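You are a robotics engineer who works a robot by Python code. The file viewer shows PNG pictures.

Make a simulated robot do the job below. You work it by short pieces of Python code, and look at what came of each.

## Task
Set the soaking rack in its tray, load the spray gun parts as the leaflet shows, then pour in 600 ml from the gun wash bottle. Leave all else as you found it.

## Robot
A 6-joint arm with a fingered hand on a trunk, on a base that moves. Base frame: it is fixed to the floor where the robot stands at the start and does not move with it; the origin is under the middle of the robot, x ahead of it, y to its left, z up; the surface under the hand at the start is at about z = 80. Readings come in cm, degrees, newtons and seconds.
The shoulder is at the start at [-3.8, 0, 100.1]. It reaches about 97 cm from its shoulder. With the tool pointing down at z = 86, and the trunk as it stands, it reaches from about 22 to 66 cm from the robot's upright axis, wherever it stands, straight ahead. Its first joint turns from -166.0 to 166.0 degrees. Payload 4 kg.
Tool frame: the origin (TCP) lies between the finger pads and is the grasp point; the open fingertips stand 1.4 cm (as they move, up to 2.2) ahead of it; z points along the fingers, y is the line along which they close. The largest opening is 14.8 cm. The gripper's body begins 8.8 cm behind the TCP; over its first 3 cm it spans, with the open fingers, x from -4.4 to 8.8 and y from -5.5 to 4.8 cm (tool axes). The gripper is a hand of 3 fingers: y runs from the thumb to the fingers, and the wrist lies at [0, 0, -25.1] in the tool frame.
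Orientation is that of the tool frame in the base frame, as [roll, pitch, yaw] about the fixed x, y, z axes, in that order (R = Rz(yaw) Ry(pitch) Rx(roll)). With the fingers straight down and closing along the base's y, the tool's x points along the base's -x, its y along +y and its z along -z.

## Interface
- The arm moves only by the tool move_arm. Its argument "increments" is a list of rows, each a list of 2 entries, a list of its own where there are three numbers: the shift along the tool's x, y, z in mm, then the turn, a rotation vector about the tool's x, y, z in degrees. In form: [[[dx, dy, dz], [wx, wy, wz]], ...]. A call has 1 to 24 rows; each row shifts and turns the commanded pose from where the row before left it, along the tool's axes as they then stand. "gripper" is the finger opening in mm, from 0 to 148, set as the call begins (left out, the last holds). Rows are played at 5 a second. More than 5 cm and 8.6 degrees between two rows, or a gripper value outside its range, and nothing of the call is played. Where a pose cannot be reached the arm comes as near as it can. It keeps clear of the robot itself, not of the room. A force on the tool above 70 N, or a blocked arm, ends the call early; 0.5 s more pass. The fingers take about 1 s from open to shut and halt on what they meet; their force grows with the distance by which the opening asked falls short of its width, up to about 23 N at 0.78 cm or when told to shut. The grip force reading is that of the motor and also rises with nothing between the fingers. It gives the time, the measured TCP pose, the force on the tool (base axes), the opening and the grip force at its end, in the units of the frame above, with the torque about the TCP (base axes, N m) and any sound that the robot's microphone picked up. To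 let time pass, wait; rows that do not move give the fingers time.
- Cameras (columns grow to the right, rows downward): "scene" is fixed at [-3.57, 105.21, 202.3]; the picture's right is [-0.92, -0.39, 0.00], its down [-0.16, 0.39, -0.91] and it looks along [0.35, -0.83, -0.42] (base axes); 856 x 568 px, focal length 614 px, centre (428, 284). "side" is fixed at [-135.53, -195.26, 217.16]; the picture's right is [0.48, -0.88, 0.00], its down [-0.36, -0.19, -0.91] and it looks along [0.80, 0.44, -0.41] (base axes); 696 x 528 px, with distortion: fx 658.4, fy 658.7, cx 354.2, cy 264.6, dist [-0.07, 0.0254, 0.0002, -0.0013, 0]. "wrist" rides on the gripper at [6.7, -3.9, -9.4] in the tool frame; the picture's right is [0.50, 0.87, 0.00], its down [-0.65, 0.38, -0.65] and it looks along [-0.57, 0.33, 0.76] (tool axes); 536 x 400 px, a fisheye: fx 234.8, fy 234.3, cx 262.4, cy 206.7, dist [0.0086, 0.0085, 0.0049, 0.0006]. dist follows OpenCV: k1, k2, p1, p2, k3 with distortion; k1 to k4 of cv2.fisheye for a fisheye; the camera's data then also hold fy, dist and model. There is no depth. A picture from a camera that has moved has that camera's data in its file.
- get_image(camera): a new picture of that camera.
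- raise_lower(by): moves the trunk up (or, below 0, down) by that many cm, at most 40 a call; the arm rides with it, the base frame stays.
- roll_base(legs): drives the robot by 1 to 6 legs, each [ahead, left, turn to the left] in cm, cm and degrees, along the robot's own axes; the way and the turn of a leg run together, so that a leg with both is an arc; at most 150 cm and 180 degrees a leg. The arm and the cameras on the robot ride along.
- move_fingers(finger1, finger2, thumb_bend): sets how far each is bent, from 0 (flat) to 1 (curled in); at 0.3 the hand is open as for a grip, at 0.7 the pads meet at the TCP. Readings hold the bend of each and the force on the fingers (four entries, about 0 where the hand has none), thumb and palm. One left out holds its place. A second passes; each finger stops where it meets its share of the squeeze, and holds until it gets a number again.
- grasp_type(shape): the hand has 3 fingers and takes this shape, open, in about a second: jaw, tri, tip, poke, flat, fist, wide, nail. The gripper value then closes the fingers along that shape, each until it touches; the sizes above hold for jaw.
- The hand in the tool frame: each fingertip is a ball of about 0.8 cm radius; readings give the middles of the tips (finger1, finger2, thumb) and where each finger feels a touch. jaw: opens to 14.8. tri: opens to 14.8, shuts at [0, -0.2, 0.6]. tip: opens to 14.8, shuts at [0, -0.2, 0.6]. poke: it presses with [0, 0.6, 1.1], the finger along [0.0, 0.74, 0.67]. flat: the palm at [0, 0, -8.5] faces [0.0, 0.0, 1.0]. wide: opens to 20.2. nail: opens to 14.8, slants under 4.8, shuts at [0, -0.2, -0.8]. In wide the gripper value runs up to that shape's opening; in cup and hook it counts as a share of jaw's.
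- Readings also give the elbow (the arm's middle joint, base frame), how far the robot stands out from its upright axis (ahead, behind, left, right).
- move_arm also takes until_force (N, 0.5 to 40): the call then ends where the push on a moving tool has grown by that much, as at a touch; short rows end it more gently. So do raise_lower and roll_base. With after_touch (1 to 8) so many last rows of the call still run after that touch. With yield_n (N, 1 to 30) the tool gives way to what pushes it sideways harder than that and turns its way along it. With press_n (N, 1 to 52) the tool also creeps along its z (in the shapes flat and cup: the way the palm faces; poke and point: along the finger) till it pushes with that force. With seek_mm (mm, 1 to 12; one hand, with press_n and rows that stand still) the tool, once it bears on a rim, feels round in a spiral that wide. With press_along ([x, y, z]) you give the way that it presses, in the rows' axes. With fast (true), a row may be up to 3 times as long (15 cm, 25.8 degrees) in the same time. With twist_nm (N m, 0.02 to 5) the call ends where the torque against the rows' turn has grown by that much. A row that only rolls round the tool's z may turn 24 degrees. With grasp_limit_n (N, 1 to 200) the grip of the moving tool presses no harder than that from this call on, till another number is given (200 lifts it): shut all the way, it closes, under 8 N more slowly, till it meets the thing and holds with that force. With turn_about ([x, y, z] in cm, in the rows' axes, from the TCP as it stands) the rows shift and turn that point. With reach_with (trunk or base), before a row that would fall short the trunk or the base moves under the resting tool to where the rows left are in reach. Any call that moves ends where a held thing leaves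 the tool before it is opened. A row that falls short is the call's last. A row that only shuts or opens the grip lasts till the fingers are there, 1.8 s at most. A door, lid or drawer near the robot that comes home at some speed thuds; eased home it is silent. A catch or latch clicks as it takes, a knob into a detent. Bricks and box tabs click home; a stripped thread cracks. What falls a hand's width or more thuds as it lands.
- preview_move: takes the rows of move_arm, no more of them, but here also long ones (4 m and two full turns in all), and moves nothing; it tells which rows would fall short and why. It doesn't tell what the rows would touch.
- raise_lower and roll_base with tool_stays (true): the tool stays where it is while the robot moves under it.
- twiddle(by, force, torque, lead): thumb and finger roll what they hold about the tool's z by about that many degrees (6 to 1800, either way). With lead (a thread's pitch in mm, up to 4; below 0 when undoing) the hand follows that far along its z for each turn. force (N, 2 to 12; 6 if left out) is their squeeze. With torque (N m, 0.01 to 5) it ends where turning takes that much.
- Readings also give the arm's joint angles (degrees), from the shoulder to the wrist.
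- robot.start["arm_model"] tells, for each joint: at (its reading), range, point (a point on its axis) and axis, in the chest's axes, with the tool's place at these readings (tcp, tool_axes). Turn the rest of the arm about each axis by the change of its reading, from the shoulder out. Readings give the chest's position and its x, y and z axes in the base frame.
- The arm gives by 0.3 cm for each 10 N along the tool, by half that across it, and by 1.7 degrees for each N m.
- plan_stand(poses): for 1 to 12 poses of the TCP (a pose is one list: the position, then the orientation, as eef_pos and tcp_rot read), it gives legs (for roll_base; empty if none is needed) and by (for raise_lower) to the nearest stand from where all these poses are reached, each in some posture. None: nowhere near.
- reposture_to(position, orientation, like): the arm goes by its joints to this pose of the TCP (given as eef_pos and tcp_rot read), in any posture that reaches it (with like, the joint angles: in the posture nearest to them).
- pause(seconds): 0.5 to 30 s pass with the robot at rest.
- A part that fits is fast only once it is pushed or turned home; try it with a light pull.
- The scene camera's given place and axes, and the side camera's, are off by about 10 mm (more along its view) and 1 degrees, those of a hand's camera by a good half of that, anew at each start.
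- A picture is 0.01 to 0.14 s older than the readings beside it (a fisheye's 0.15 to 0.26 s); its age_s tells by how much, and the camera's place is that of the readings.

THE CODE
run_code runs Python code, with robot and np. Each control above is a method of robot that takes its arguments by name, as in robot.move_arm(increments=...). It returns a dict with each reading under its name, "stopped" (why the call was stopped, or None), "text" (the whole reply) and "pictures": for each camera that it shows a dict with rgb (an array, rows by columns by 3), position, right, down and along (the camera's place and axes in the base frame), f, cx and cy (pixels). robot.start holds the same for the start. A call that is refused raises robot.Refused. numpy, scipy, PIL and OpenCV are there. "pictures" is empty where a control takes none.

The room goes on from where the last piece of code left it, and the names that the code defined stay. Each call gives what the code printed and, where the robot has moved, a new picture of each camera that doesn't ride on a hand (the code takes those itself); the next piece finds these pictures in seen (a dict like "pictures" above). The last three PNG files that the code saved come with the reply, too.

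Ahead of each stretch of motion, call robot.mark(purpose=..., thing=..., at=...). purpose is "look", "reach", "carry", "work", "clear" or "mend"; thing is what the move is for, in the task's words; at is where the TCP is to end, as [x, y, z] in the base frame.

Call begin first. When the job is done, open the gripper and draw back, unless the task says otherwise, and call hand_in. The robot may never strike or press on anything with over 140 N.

Request:
begin()

```text
The code runs in /workdir/runs/start0.
clock: 0.0
eef_pos: [35.15, -28.21, 110.56]
tcp_rot: [-180.0, 0.0, 179.9]
force: [-0.4, 0.9, -0.2]
ft_torque: [-0.01, -0.02, 0.05]
width: 14.81
grip_force: 0.1
shape: jaw
bend: [0.3, 0.3, 0.3]
finger forces: [0.0, 0.0, 0.0, 0.1, 0.0, 0.0]
fingertips: [[7.12, 4.1, 0.62], [-7.11, 4.15, 0.64], [-0.02, -8.25, 0.58]]
joint angles: [42.1, 6.0, 0.0, 81.0, 7.6, 84.6, -132.3]
elbow: [9.24, -5.13, 135.19]
trunk travel left (down, up): [-15.0, 16.7]
robot x, y, heading: [0.03, 0.35, -0.0]
stands out: [43.4, 31.6, 35.9, 37.3]
chest position: [-6.69, 0.03, 100.58]
chest axes: [[0.9806, 0.0, -0.196], [0.0, 1.0, 0.0], [0.196, 0.0, 0.9806]]
at 0 s; pictures: scene, side
```

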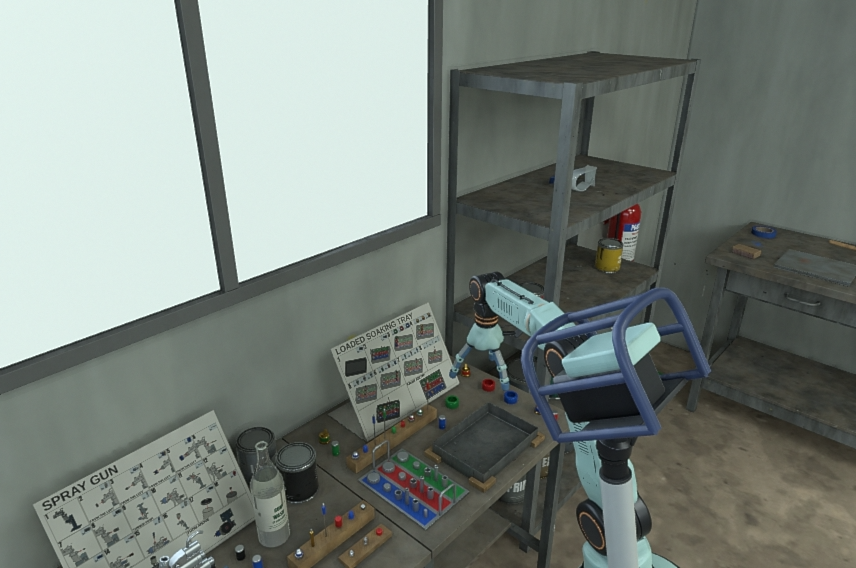

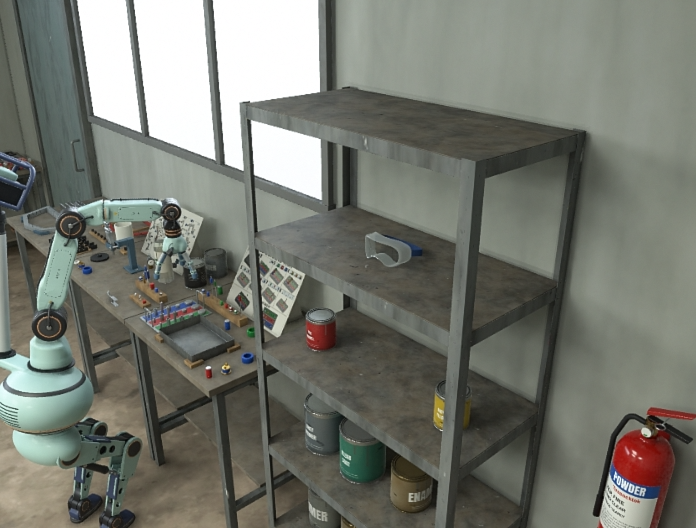

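```python
from PIL import Image
import os
print(robot.start.keys())
print(robot.start['arm_model'])
def save(a,name,scale=1,box=None):
    im=Image.fromarray(np.asarray(a).astype(np.uint8))
    if box: im=im.crop(box)
    if scale!=1: im=im.resize((int(im.width*scale),int(im.height*scale)),Image.LANCZOS)
    im.save(name)
r=robot.get_image(camera='wrist')
print(r['text'])
W0=r['pictures']['wrist']
print({k:v for k,v in W0.items() if k!='rgb'})
S0=robot.start['pictures']['scene']; D0=robot.start['pictures']['side']
print({k:v for k,v in S0.items() if k!='rgb'})
print({k:v for k,v in D0.items() if k!='rgb'})
save(W0['rgb'],'w.png',2.5)
save(S0['rgb'],'s.png',4,(230,290,570,568))
save(D0['rgb'],'d.png',5,(90,200,320,400))
```

```text
dict_keys(['stopped', 'text', 'clock', 'eef_pos', 'tcp_rot', 'force', 'ft_torque', 'width', 'grip_force', 'shape', 'bend', 'finger forces', 'fingertips', 'joint angles', 'elbow', 'trunk travel left (down, up)', 'robot x, y, heading', 'stands out', 'chest position', 'chest axes', 'pictures', 'arm_model'])
{'at': [42.15, 5.97, 0.0, 81.02, 7.61, 84.59, -132.31], 'range': [[-164.0, 164.0], [-84.0, 118.0], [0.0, 0.0], [2.0, 147.0], [-164.0, 164.0], [-115.0, 115.0], [-172.0, 172.0]], 'point': [[3.0, 0.0, -16.75], [3.0, 0.0, 0.0], [3.87, -0.78, 11.17], [8.69, -5.15, 36.84], [16.73, -12.43, 41.22], [34.13, -28.18, 42.45], [35.51, -28.18, 35.59]], 'axis': [[0.0, 0.0, -1.0], [0.671, 0.7414, 0.0], [0.0, 0.0, 0.0], [0.671, 0.7414, 0.0], [0.7404, -0.6701, 0.0524], [0.66, 0.7396, 0.1323], [0.1966, -0.0001, -0.9805]], 'slides': [False, False, False, False, False, False, False], 'tcp': [39.06, -28.18, 17.87], 'tool_axes': [[-0.9805, -0.0001, -0.1966], [-0.0001, 1.0, -0.0001], [0.1966, -0.0001, -0.9805]]}
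taken
{'position': array([ 28.33, -32.04, 119.77]), 'right': array([-4.993e-01,  8.664e-01,  8.000e-04]), 'down': array([0.656 , 0.3775, 0.6535]), 'along': array([ 0.5659,  0.3269, -0.7569]), 'f': 234.8, 'cx': 262.4, 'cy': 206.7, 'fy': 234.3, 'dist': array([0.0086, 0.0085, 0.0049, 0.0006]), 'model': 'fisheye', 'age_s': 0.23}
{'position': array([ -3.57, 105.21, 202.3 ]), 'right': array([-0.9217, -0.3878,  0.    ]), 'down': array([-0.1647,  0.3915, -0.9053]), 'along': array([ 0.3511, -0.8344, -0.4248]), 'f': 614.2, 'cx': 428.0, 'cy': 284.0, 'age_s': 0.044}
{'position': array([-135.53, -195.26,  217.16]), 'right': array([ 0.4776, -0.8786,  0.    ]), 'down': array([-0.3558, -0.1934, -0.9143]), 'along': array([ 0.8033,  0.4367, -0.405 ]), 'f': 658.4, 'cx': 354.2, 'cy': 264.6, 'fy': 658.7, 'dist': array([-0.07  ,  0.0254,  0.0002, -0.0013,  0.    ]), 'model': 'radial', 'age_s': 0.086}
at 0 s; pictures: w.png, s.png, d.png
```

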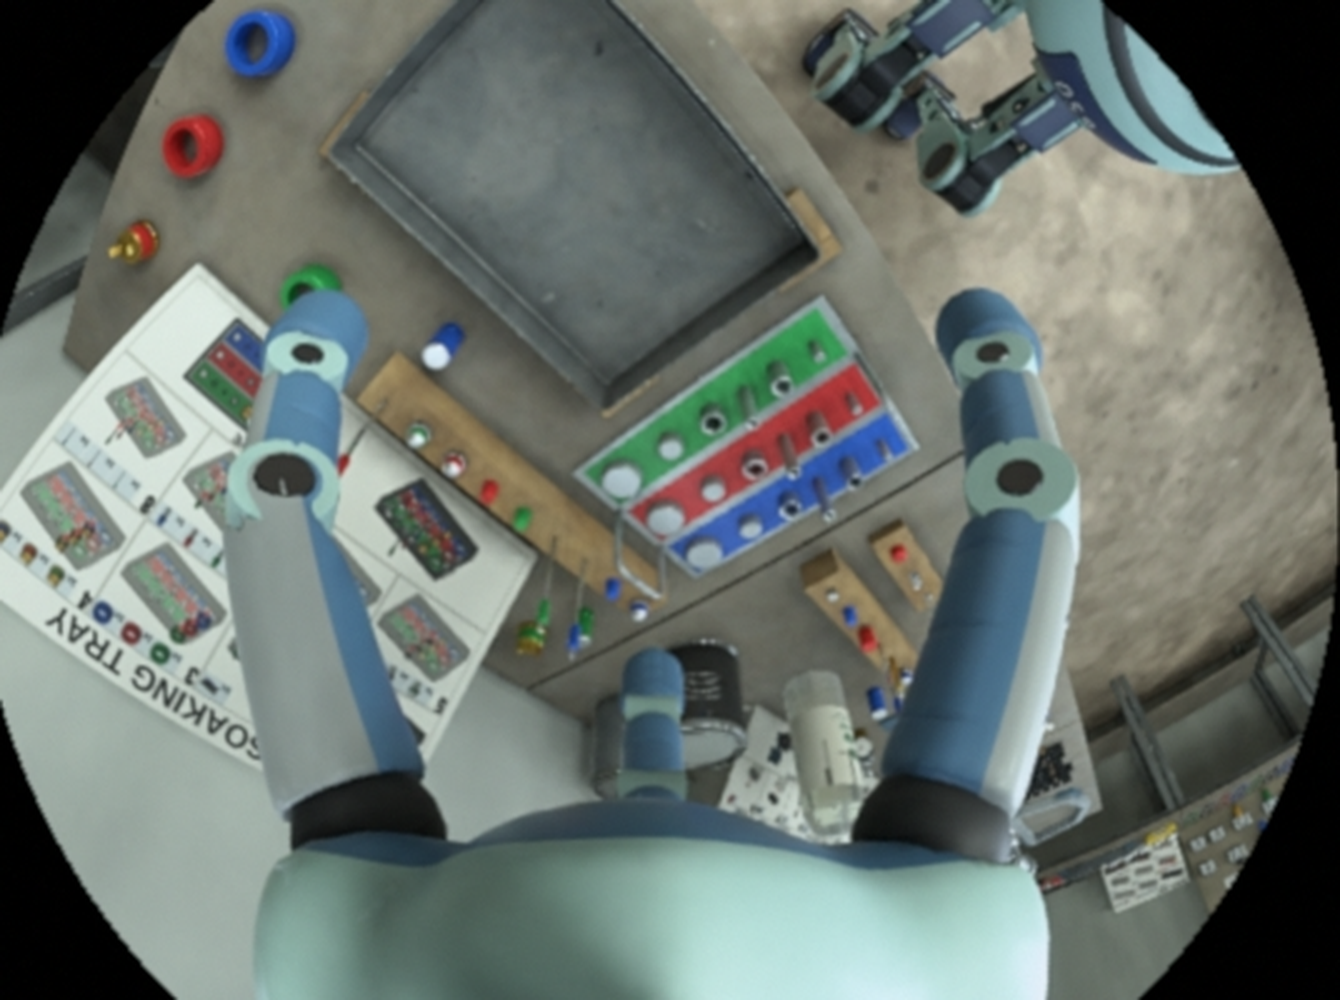

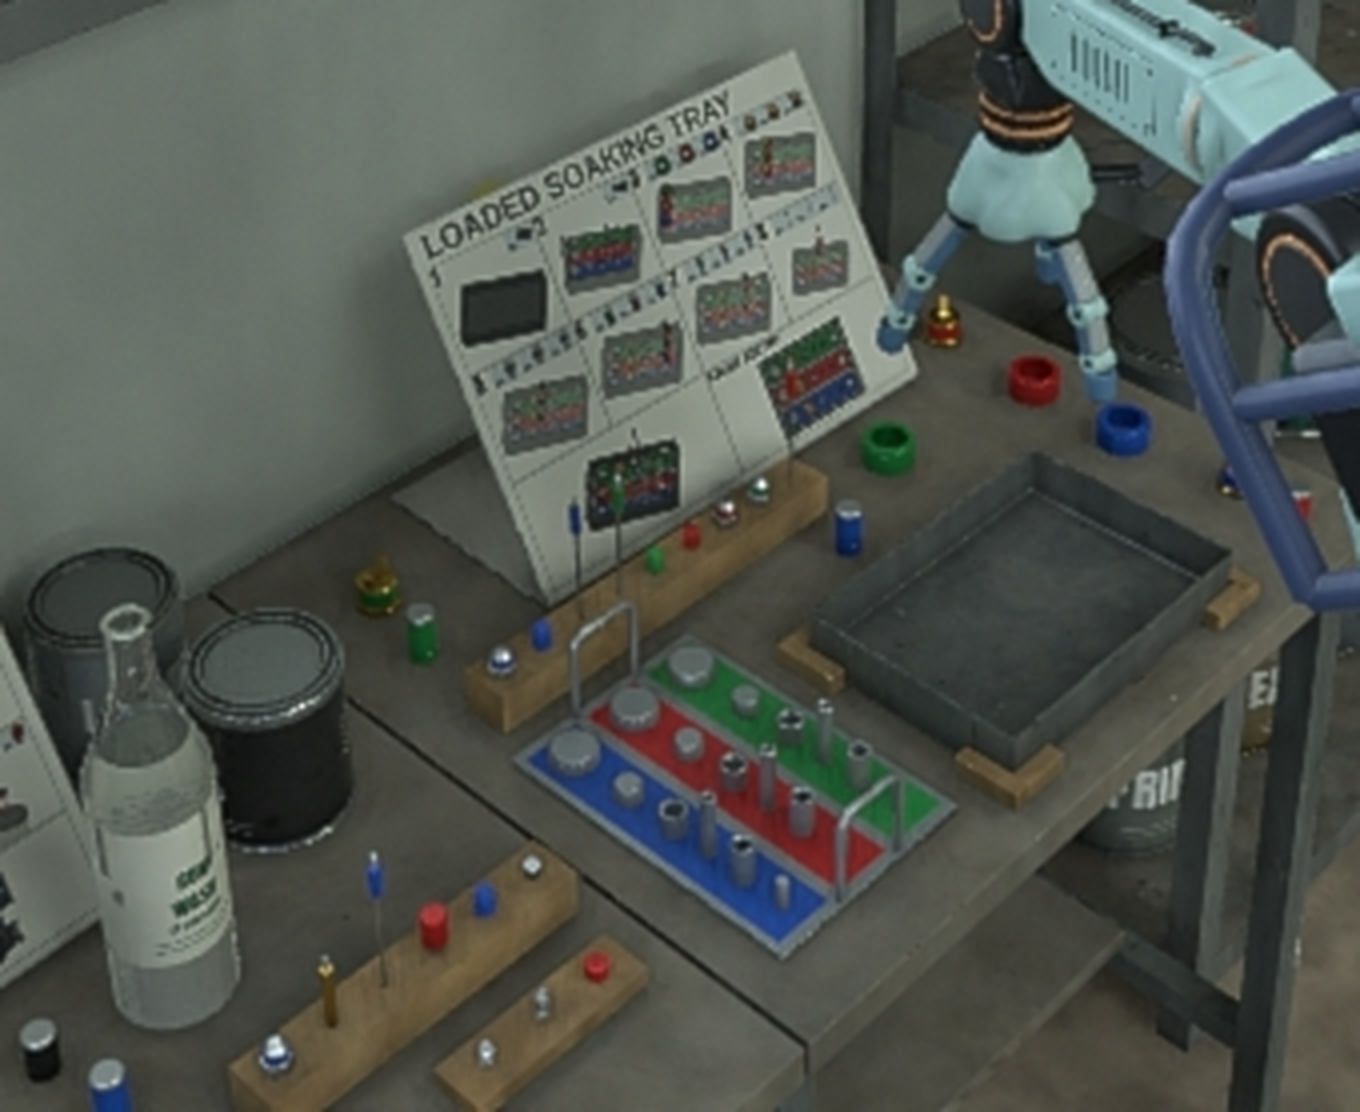

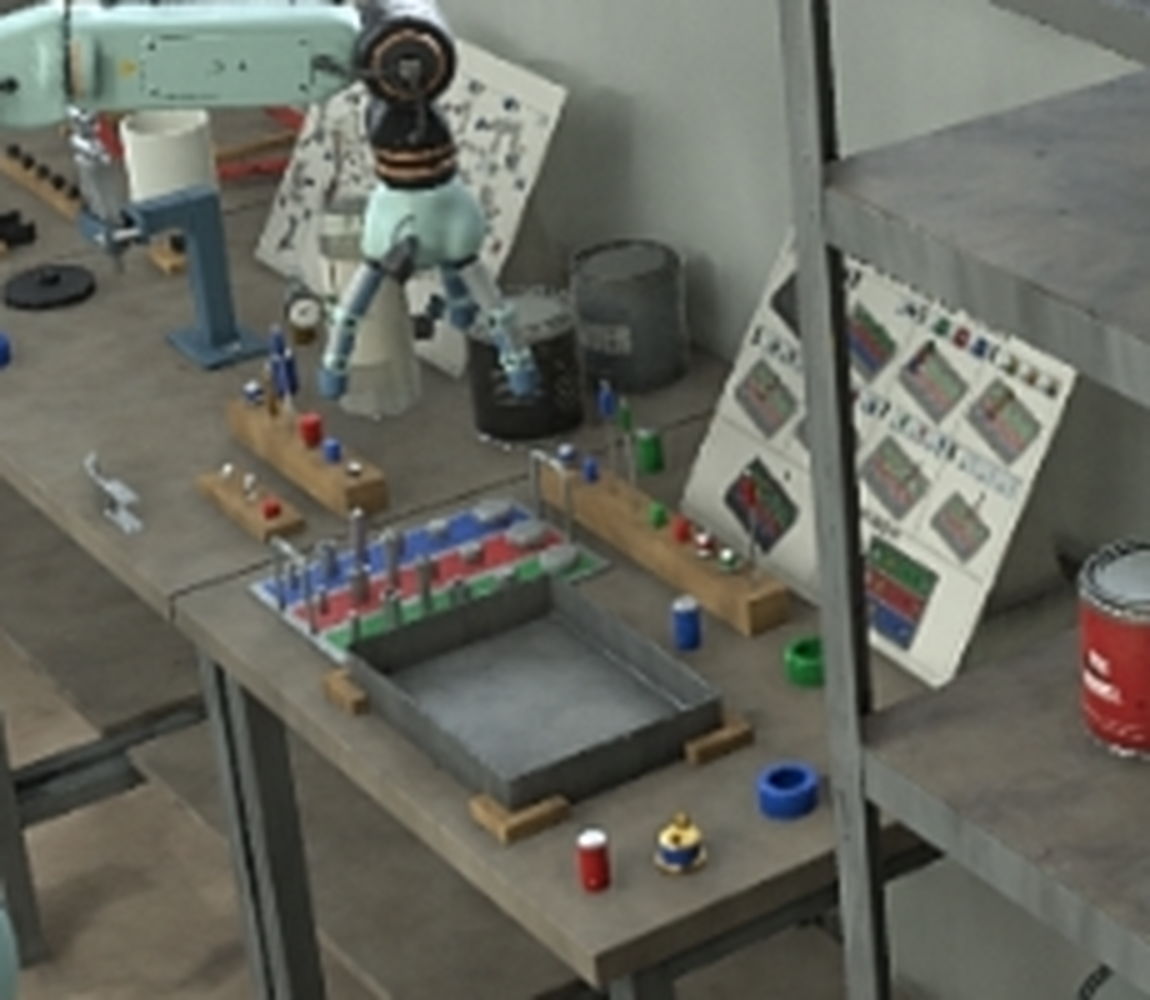

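```python
import cv2
from scipy.spatial.transform import Rotation as Rot
from scipy.optimize import least_squares
def proj(c,P):
    P=np.atleast_2d(np.asarray(P,float))-np.asarray(c['position'])
    x=P@np.asarray(c['right']);y=P@np.asarray(c['down']);z=P@np.asarray(c['along'])
    m=c.get('model');fx=c['f'];fy=c.get('fy',fx)
    if m=='fisheye':
        r=np.hypot(x,y)+1e-12;th=np.arctan2(r,z);k=c['dist']
        td=th*(1+k[0]*th**2+k[1]*th**4+k[2]*th**6+k[3]*th**8)
        u=td*x/r;v=td*y/r
    else:
        u=x/z;v=y/z
        if m=='radial':
            k1,k2,p1,p2,k3=c['dist'];r2=u*u+v*v;s=1+k1*r2+k2*r2**2+k3*r2**3
            u,v=u*s+2*p1*u*v+p2*(r2+2*u*u),v*s+p1*(r2+2*v*v)+2*p2*u*v
    return np.stack([fx*u+c['cx'],fy*v+c['cy']],-1)
def ray(c,uv):
    fx=c['f'];fy=c.get('fy',fx);m=c.get('model')
    u=(uv[0]-c['cx'])/fx;v=(uv[1]-c['cy'])/fy
    if m=='fisheye':
        td=np.hypot(u,v)+1e-12;k=c['dist'];th=td
        for i in range(30):
            th=td/(1+k[0]*th**2+k[1]*th**4+k[2]*th**6+k[3]*th**8)
        d=np.array([np.sin(th)*u/td,np.sin(th)*v/td,np.cos(th)])
    else:
        a,b=u,v
        if m=='radial':
            k1,k2,p1,p2,k3=c['dist']
            for i in range(20):
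                r2=a*a+b*b;s=1+k1*r2+k2*r2**2+k3*r2**3
                a,b=(u-2*p1*a*b-p2*(r2+2*a*a))/s,(v-p1*(r2+2*b*b)-2*p2*a*b)/s
        d=np.array([a,b,1.])
    d=d[0]*np.asarray(c['right'])+d[1]*np.asarray(c['down'])+d[2]*np.asarray(c['along'])
    return d/np.linalg.norm(d)
def onz(c,uv,z):
    d=ray(c,uv);p=np.asarray(c['position']);return p+d*(z-p[2])/d[2]
def tri(obs):
    A=np.zeros((3,3));b=np.zeros(3)
    for c,uv in obs:
        d=ray(c,uv);M=np.eye(3)-np.outer(d,d);A+=M;b+=M@np.asarray(c['position'])
    P=np.linalg.solve(A,b)
    return P,[np.round(proj(c,P)[0]-uv,1) for c,uv in obs]
ims=[robot.get_image(camera='scene')['pictures']['scene']['rgb'].astype(float) for i in range(12)]
print([np.abs(i-ims[0]).mean() for i in ims])
Savg=np.mean(ims,0)
ims=[robot.get_image(camera='side')['pictures']['side']['rgb'].astype(float) for i in range(12)]
print([np.abs(i-ims[0]).mean() for i in ims])
Davg=np.mean(ims,0)
ims=[robot.get_image(camera='wrist')['pictures']['wrist']['rgb'].astype(float) for i in range(12)]
print([np.abs(i-ims[0]).mean() for i in ims])
Wavg=np.mean(ims,0)
save(np.clip(Savg*1.4,0,255),'s.png',9,(325,295,470,450))
save(np.clip(Savg*1.4,0,255),'s2.png',5,(20,390,290,568))
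save(Wavg,'w.png',6,(0,90,230,320))
```

```text
[np.float64(0.0), np.float64(0.8411770271159669), np.float64(0.839816155499978), np.float64(0.8394329175990523), np.float64(0.8398326093633451), np.float64(0.8395165580711684), np.float64(0.8385115012504936), np.float64(0.8389482142073625), np.float64(0.839325967487166), np.float64(0.840042396121276), np.float64(0.8397544535123513), np.float64(0.838484763722522)]
[np.float64(0.0), np.float64(0.7724642255892256), np.float64(0.7730220669337049), np.float64(0.7717966300940439), np.float64(0.7722574161151747), np.float64(0.7720714690003483), np.float64(0.7720360936955765), np.float64(0.771983484267967), np.float64(0.7706809474050853), np.float64(0.7718973136537791), np.float64(0.7722556019969813), np.float64(0.7716297312202485)]
[np.float64(0.0), np.float64(4.8439832089552235), np.float64(3.5138619402985074), np.float64(2.9726414800995027), np.float64(2.3948787313432836), np.float64(4.718865049751244), np.float64(1.5783333333333334), np.float64(6.326379042288557), np.float64(2.0427860696517413), np.float64(4.360323383084577), np.float64(8.1640967039801), np.float64(12.102014925373135)]
at 0 s; pictures: s.png, s2.png, w.png
```

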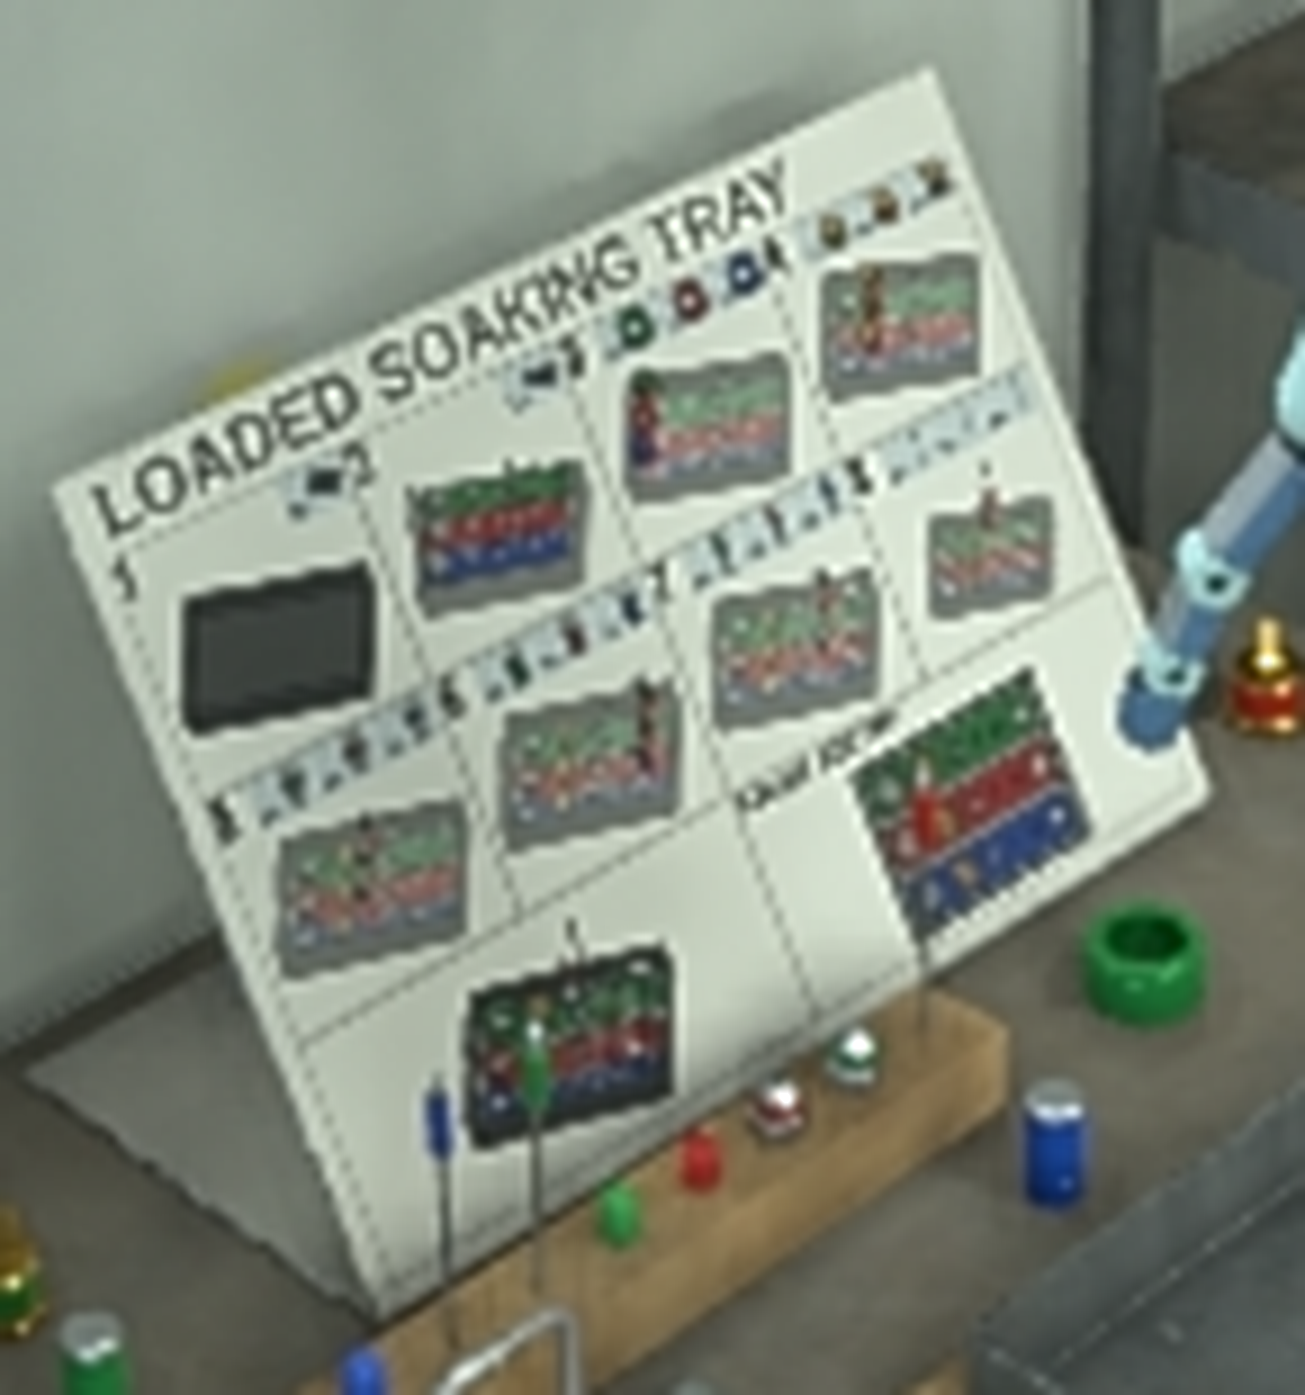

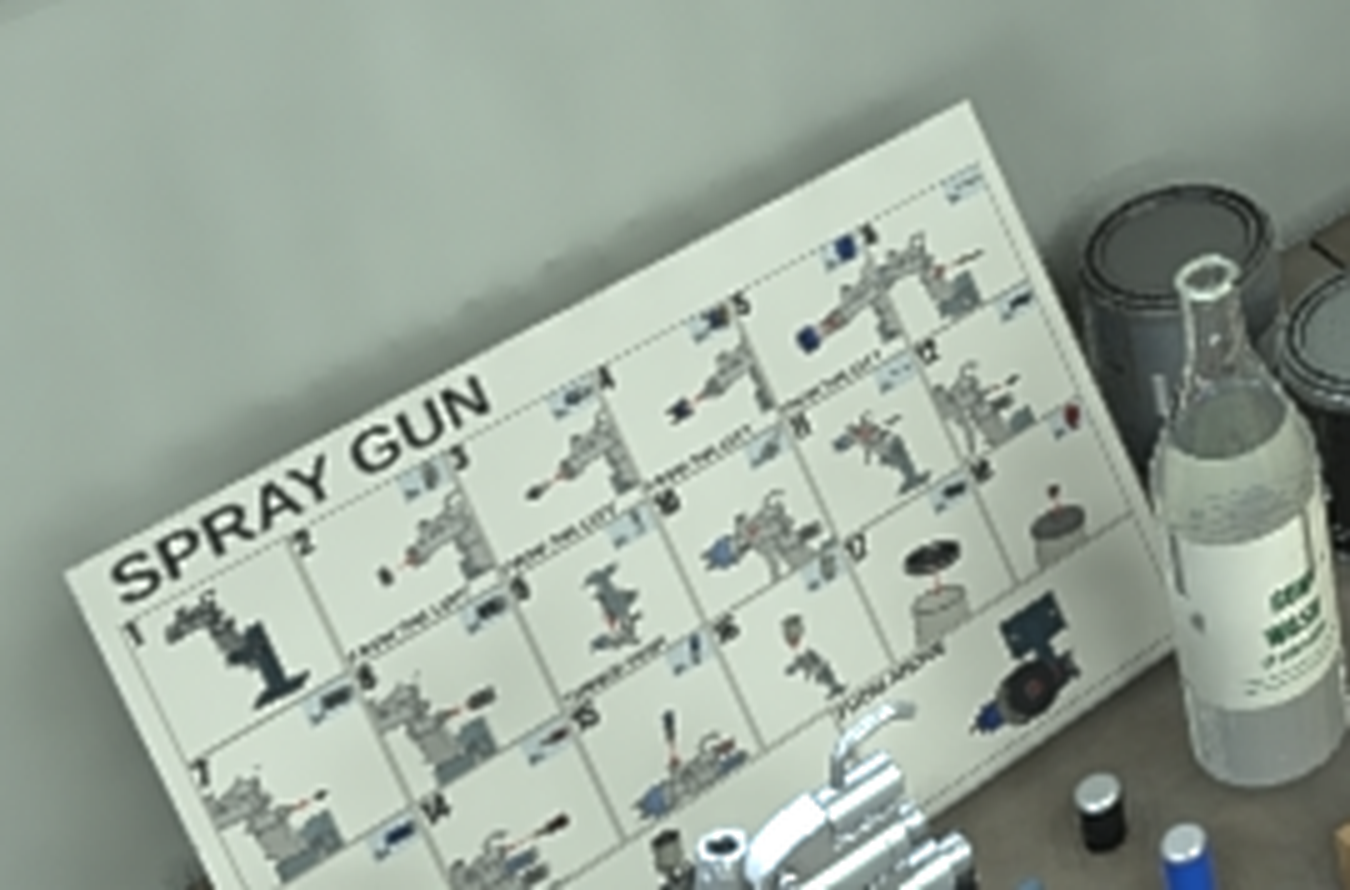

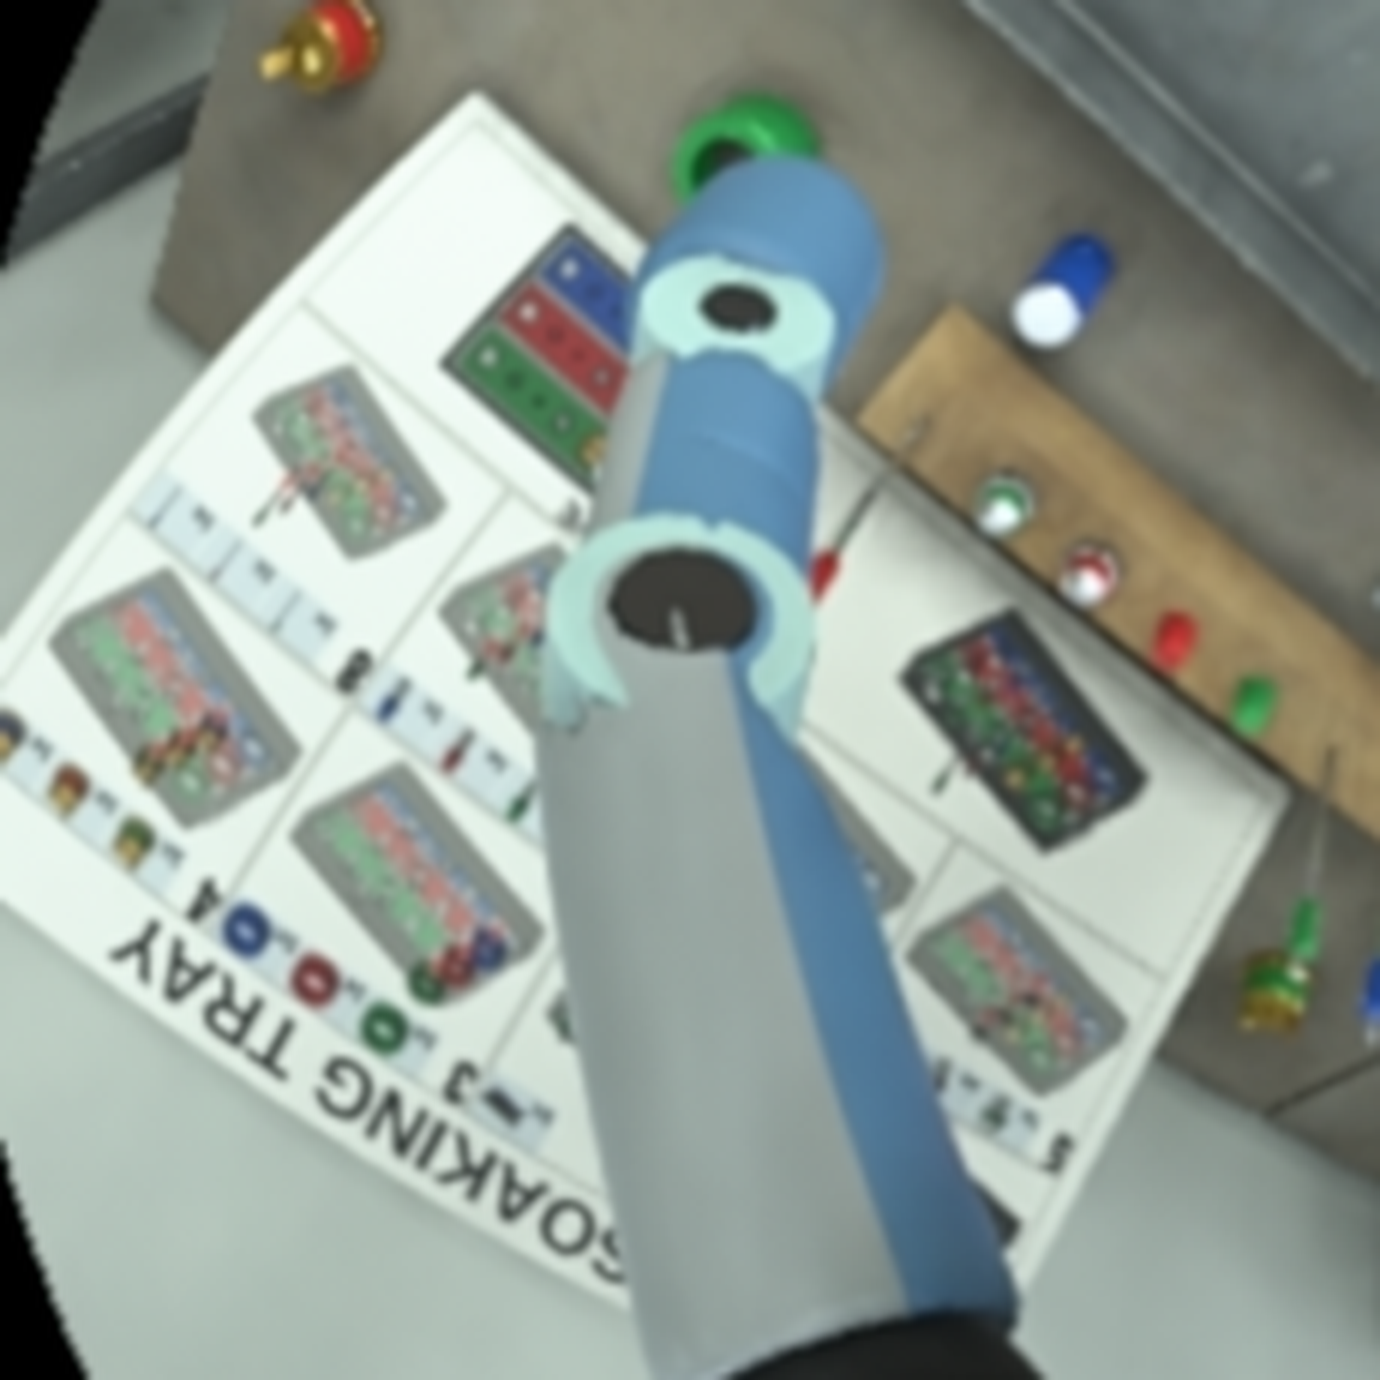

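```python
from PIL import ImageDraw
def zoom(a,name,box,scale,step=10,gain=1.0,marks=None):
    a=np.clip(np.asarray(a,float)*gain,0,255).astype(np.uint8)
    x0,y0,x1,y1=box
    im=Image.fromarray(a).crop(box).resize((int((x1-x0)*scale),int((y1-y0)*scale)),Image.BICUBIC)
    d=ImageDraw.Draw(im)
    if step:
        for x in range((x0//step+1)*step,x1,step):
            X=(x-x0+.5)*scale;d.line([(X,0),(X,8)],fill='yellow');d.text((X+2,8),str(x),fill='yellow')
        for y in range((y0//step+1)*step,y1,step):
            Y=(y-y0+.5)*scale;d.line([(0,Y),(8,Y)],fill='yellow');d.text((10,Y-5),str(y),fill='yellow')
    if marks is not None:
        for p in marks:
            X=(p[0]-x0+.5)*scale;Y=(p[1]-y0+.5)*scale
            d.line([(X-4,Y),(X+4,Y)],fill='magenta');d.line([(X,Y-4),(X,Y+4)],fill='magenta')
    im.save(name)
zoom(Savg,'s.png',(340,420,480,540),10,gain=1.5)
zoom(Wavg,'w.png',(220,110,380,250),9)
zoom(Davg,'d.png',(130,280,260,380),11,gain=1.3)
```

```text
at 0 s; pictures: s.png, w.png, d.png
```

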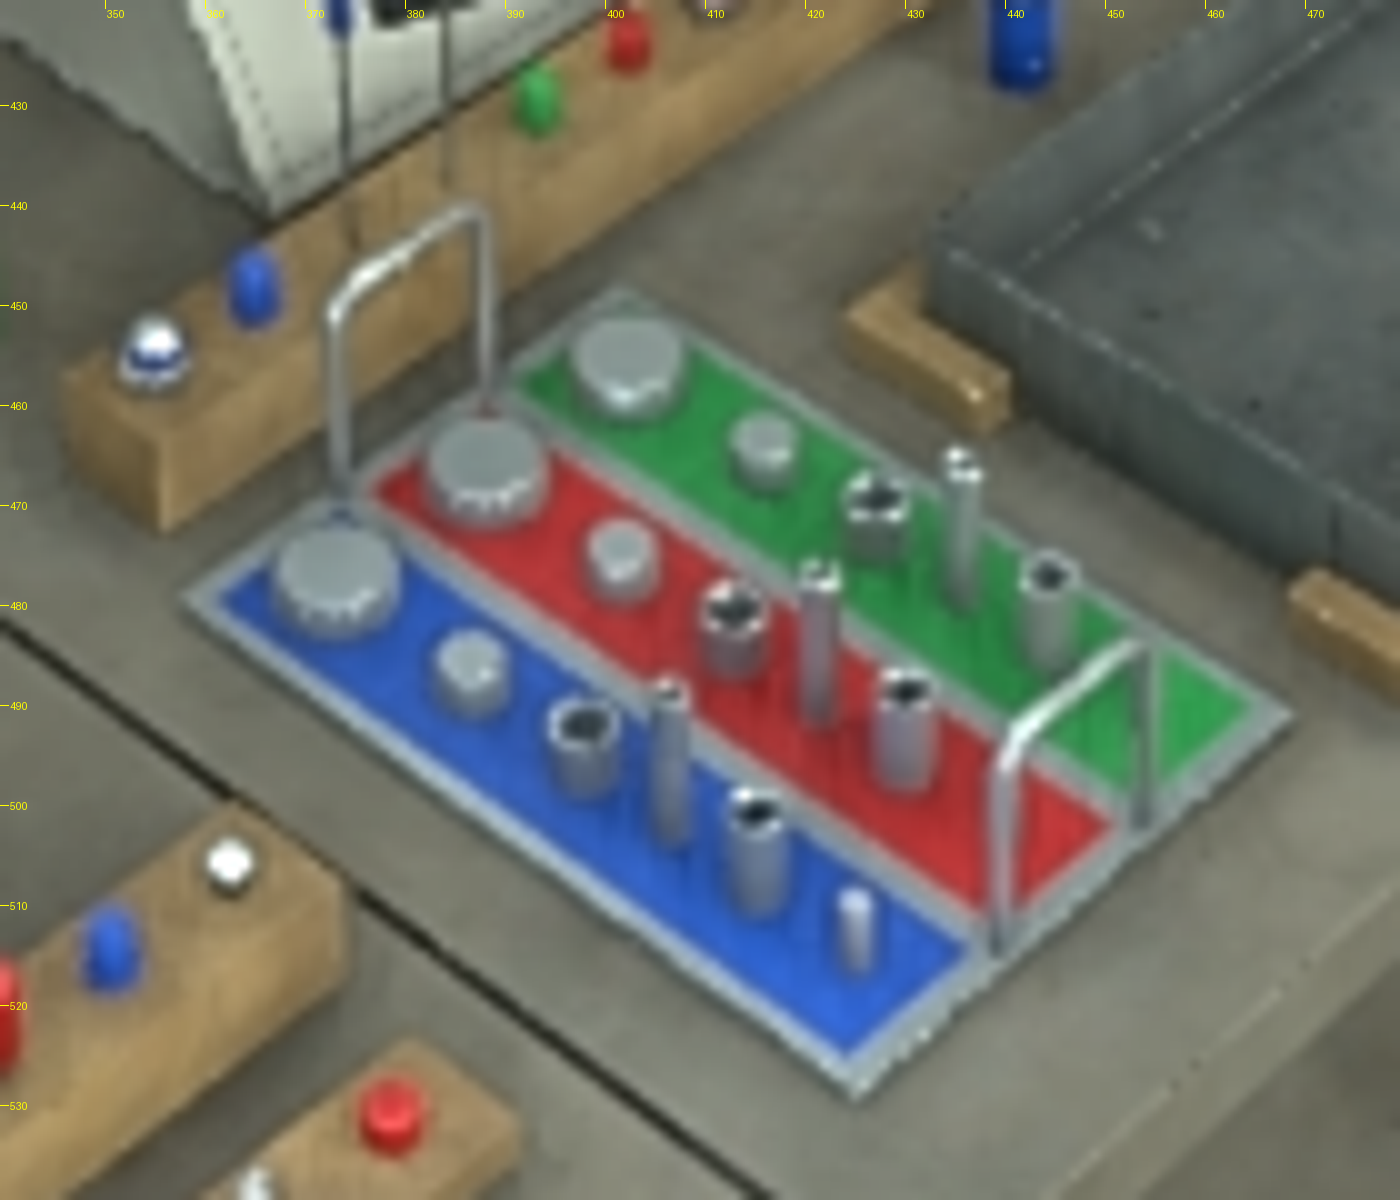

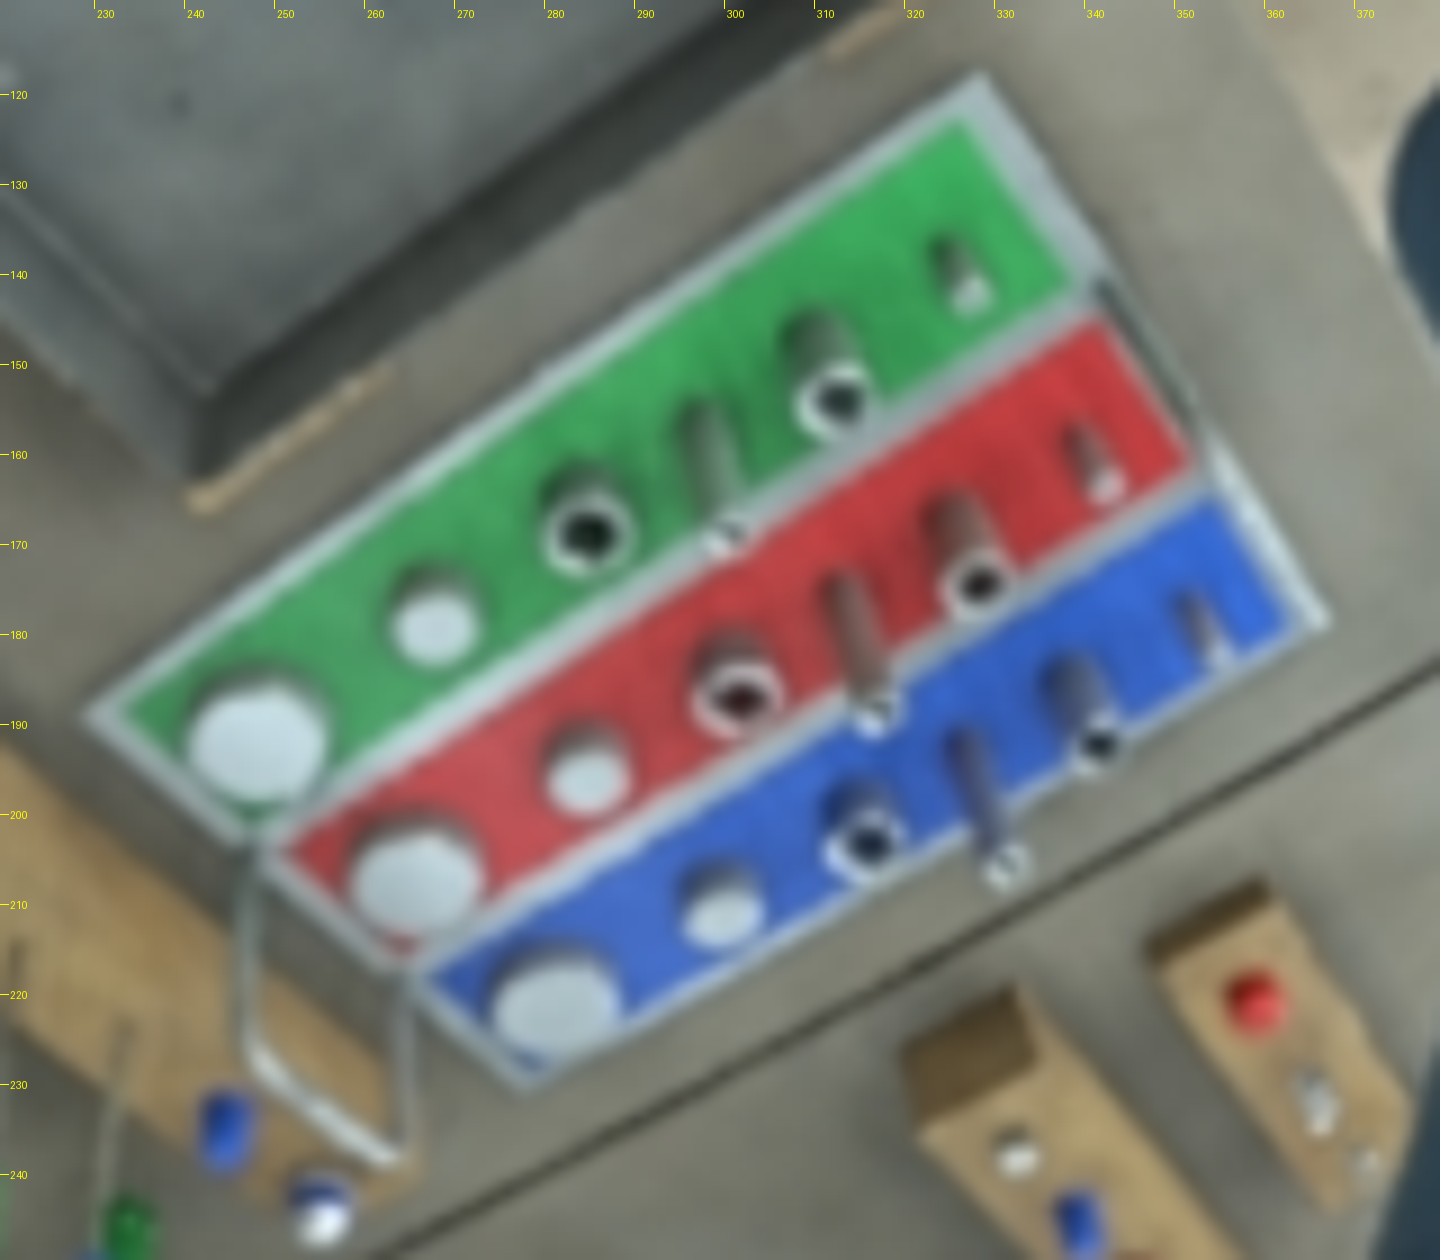

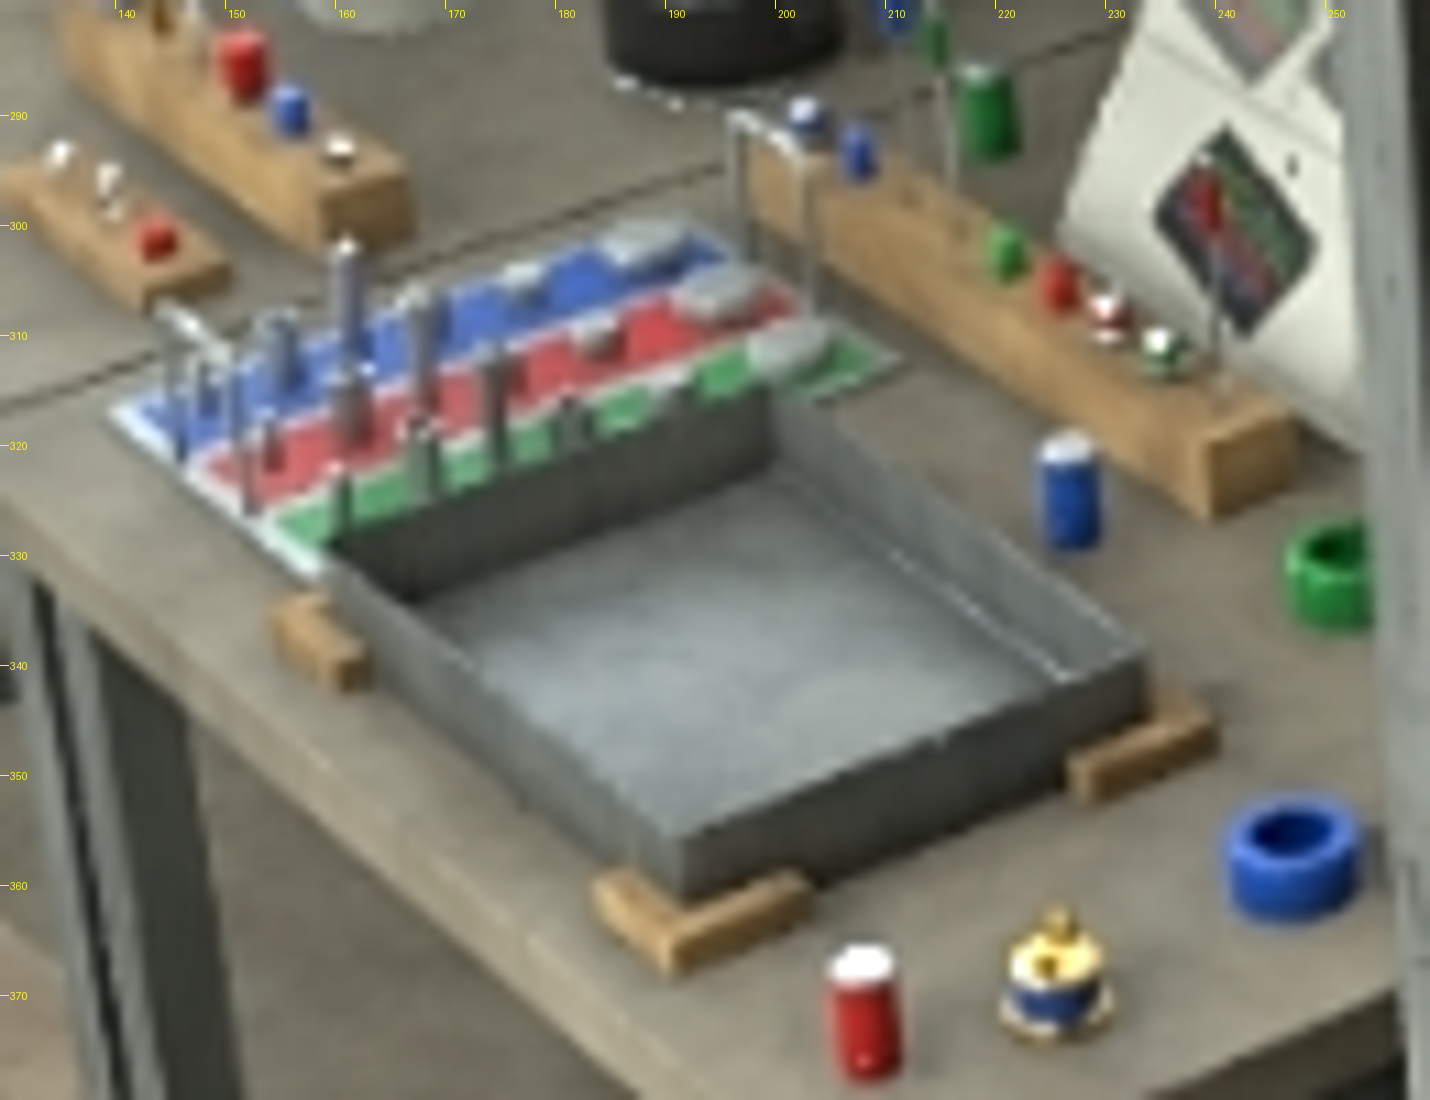

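```python
zoom(Savg,'s.png',(400,350,560,500),9,gain=1.5)
zoom(Wavg,'w.png',(30,0,350,180),4.5)
zoom(Wavg,'w2.png',(130,130,290,290),9)
```

```text
at 0 s; pictures: s.png, w.png, w2.png
```

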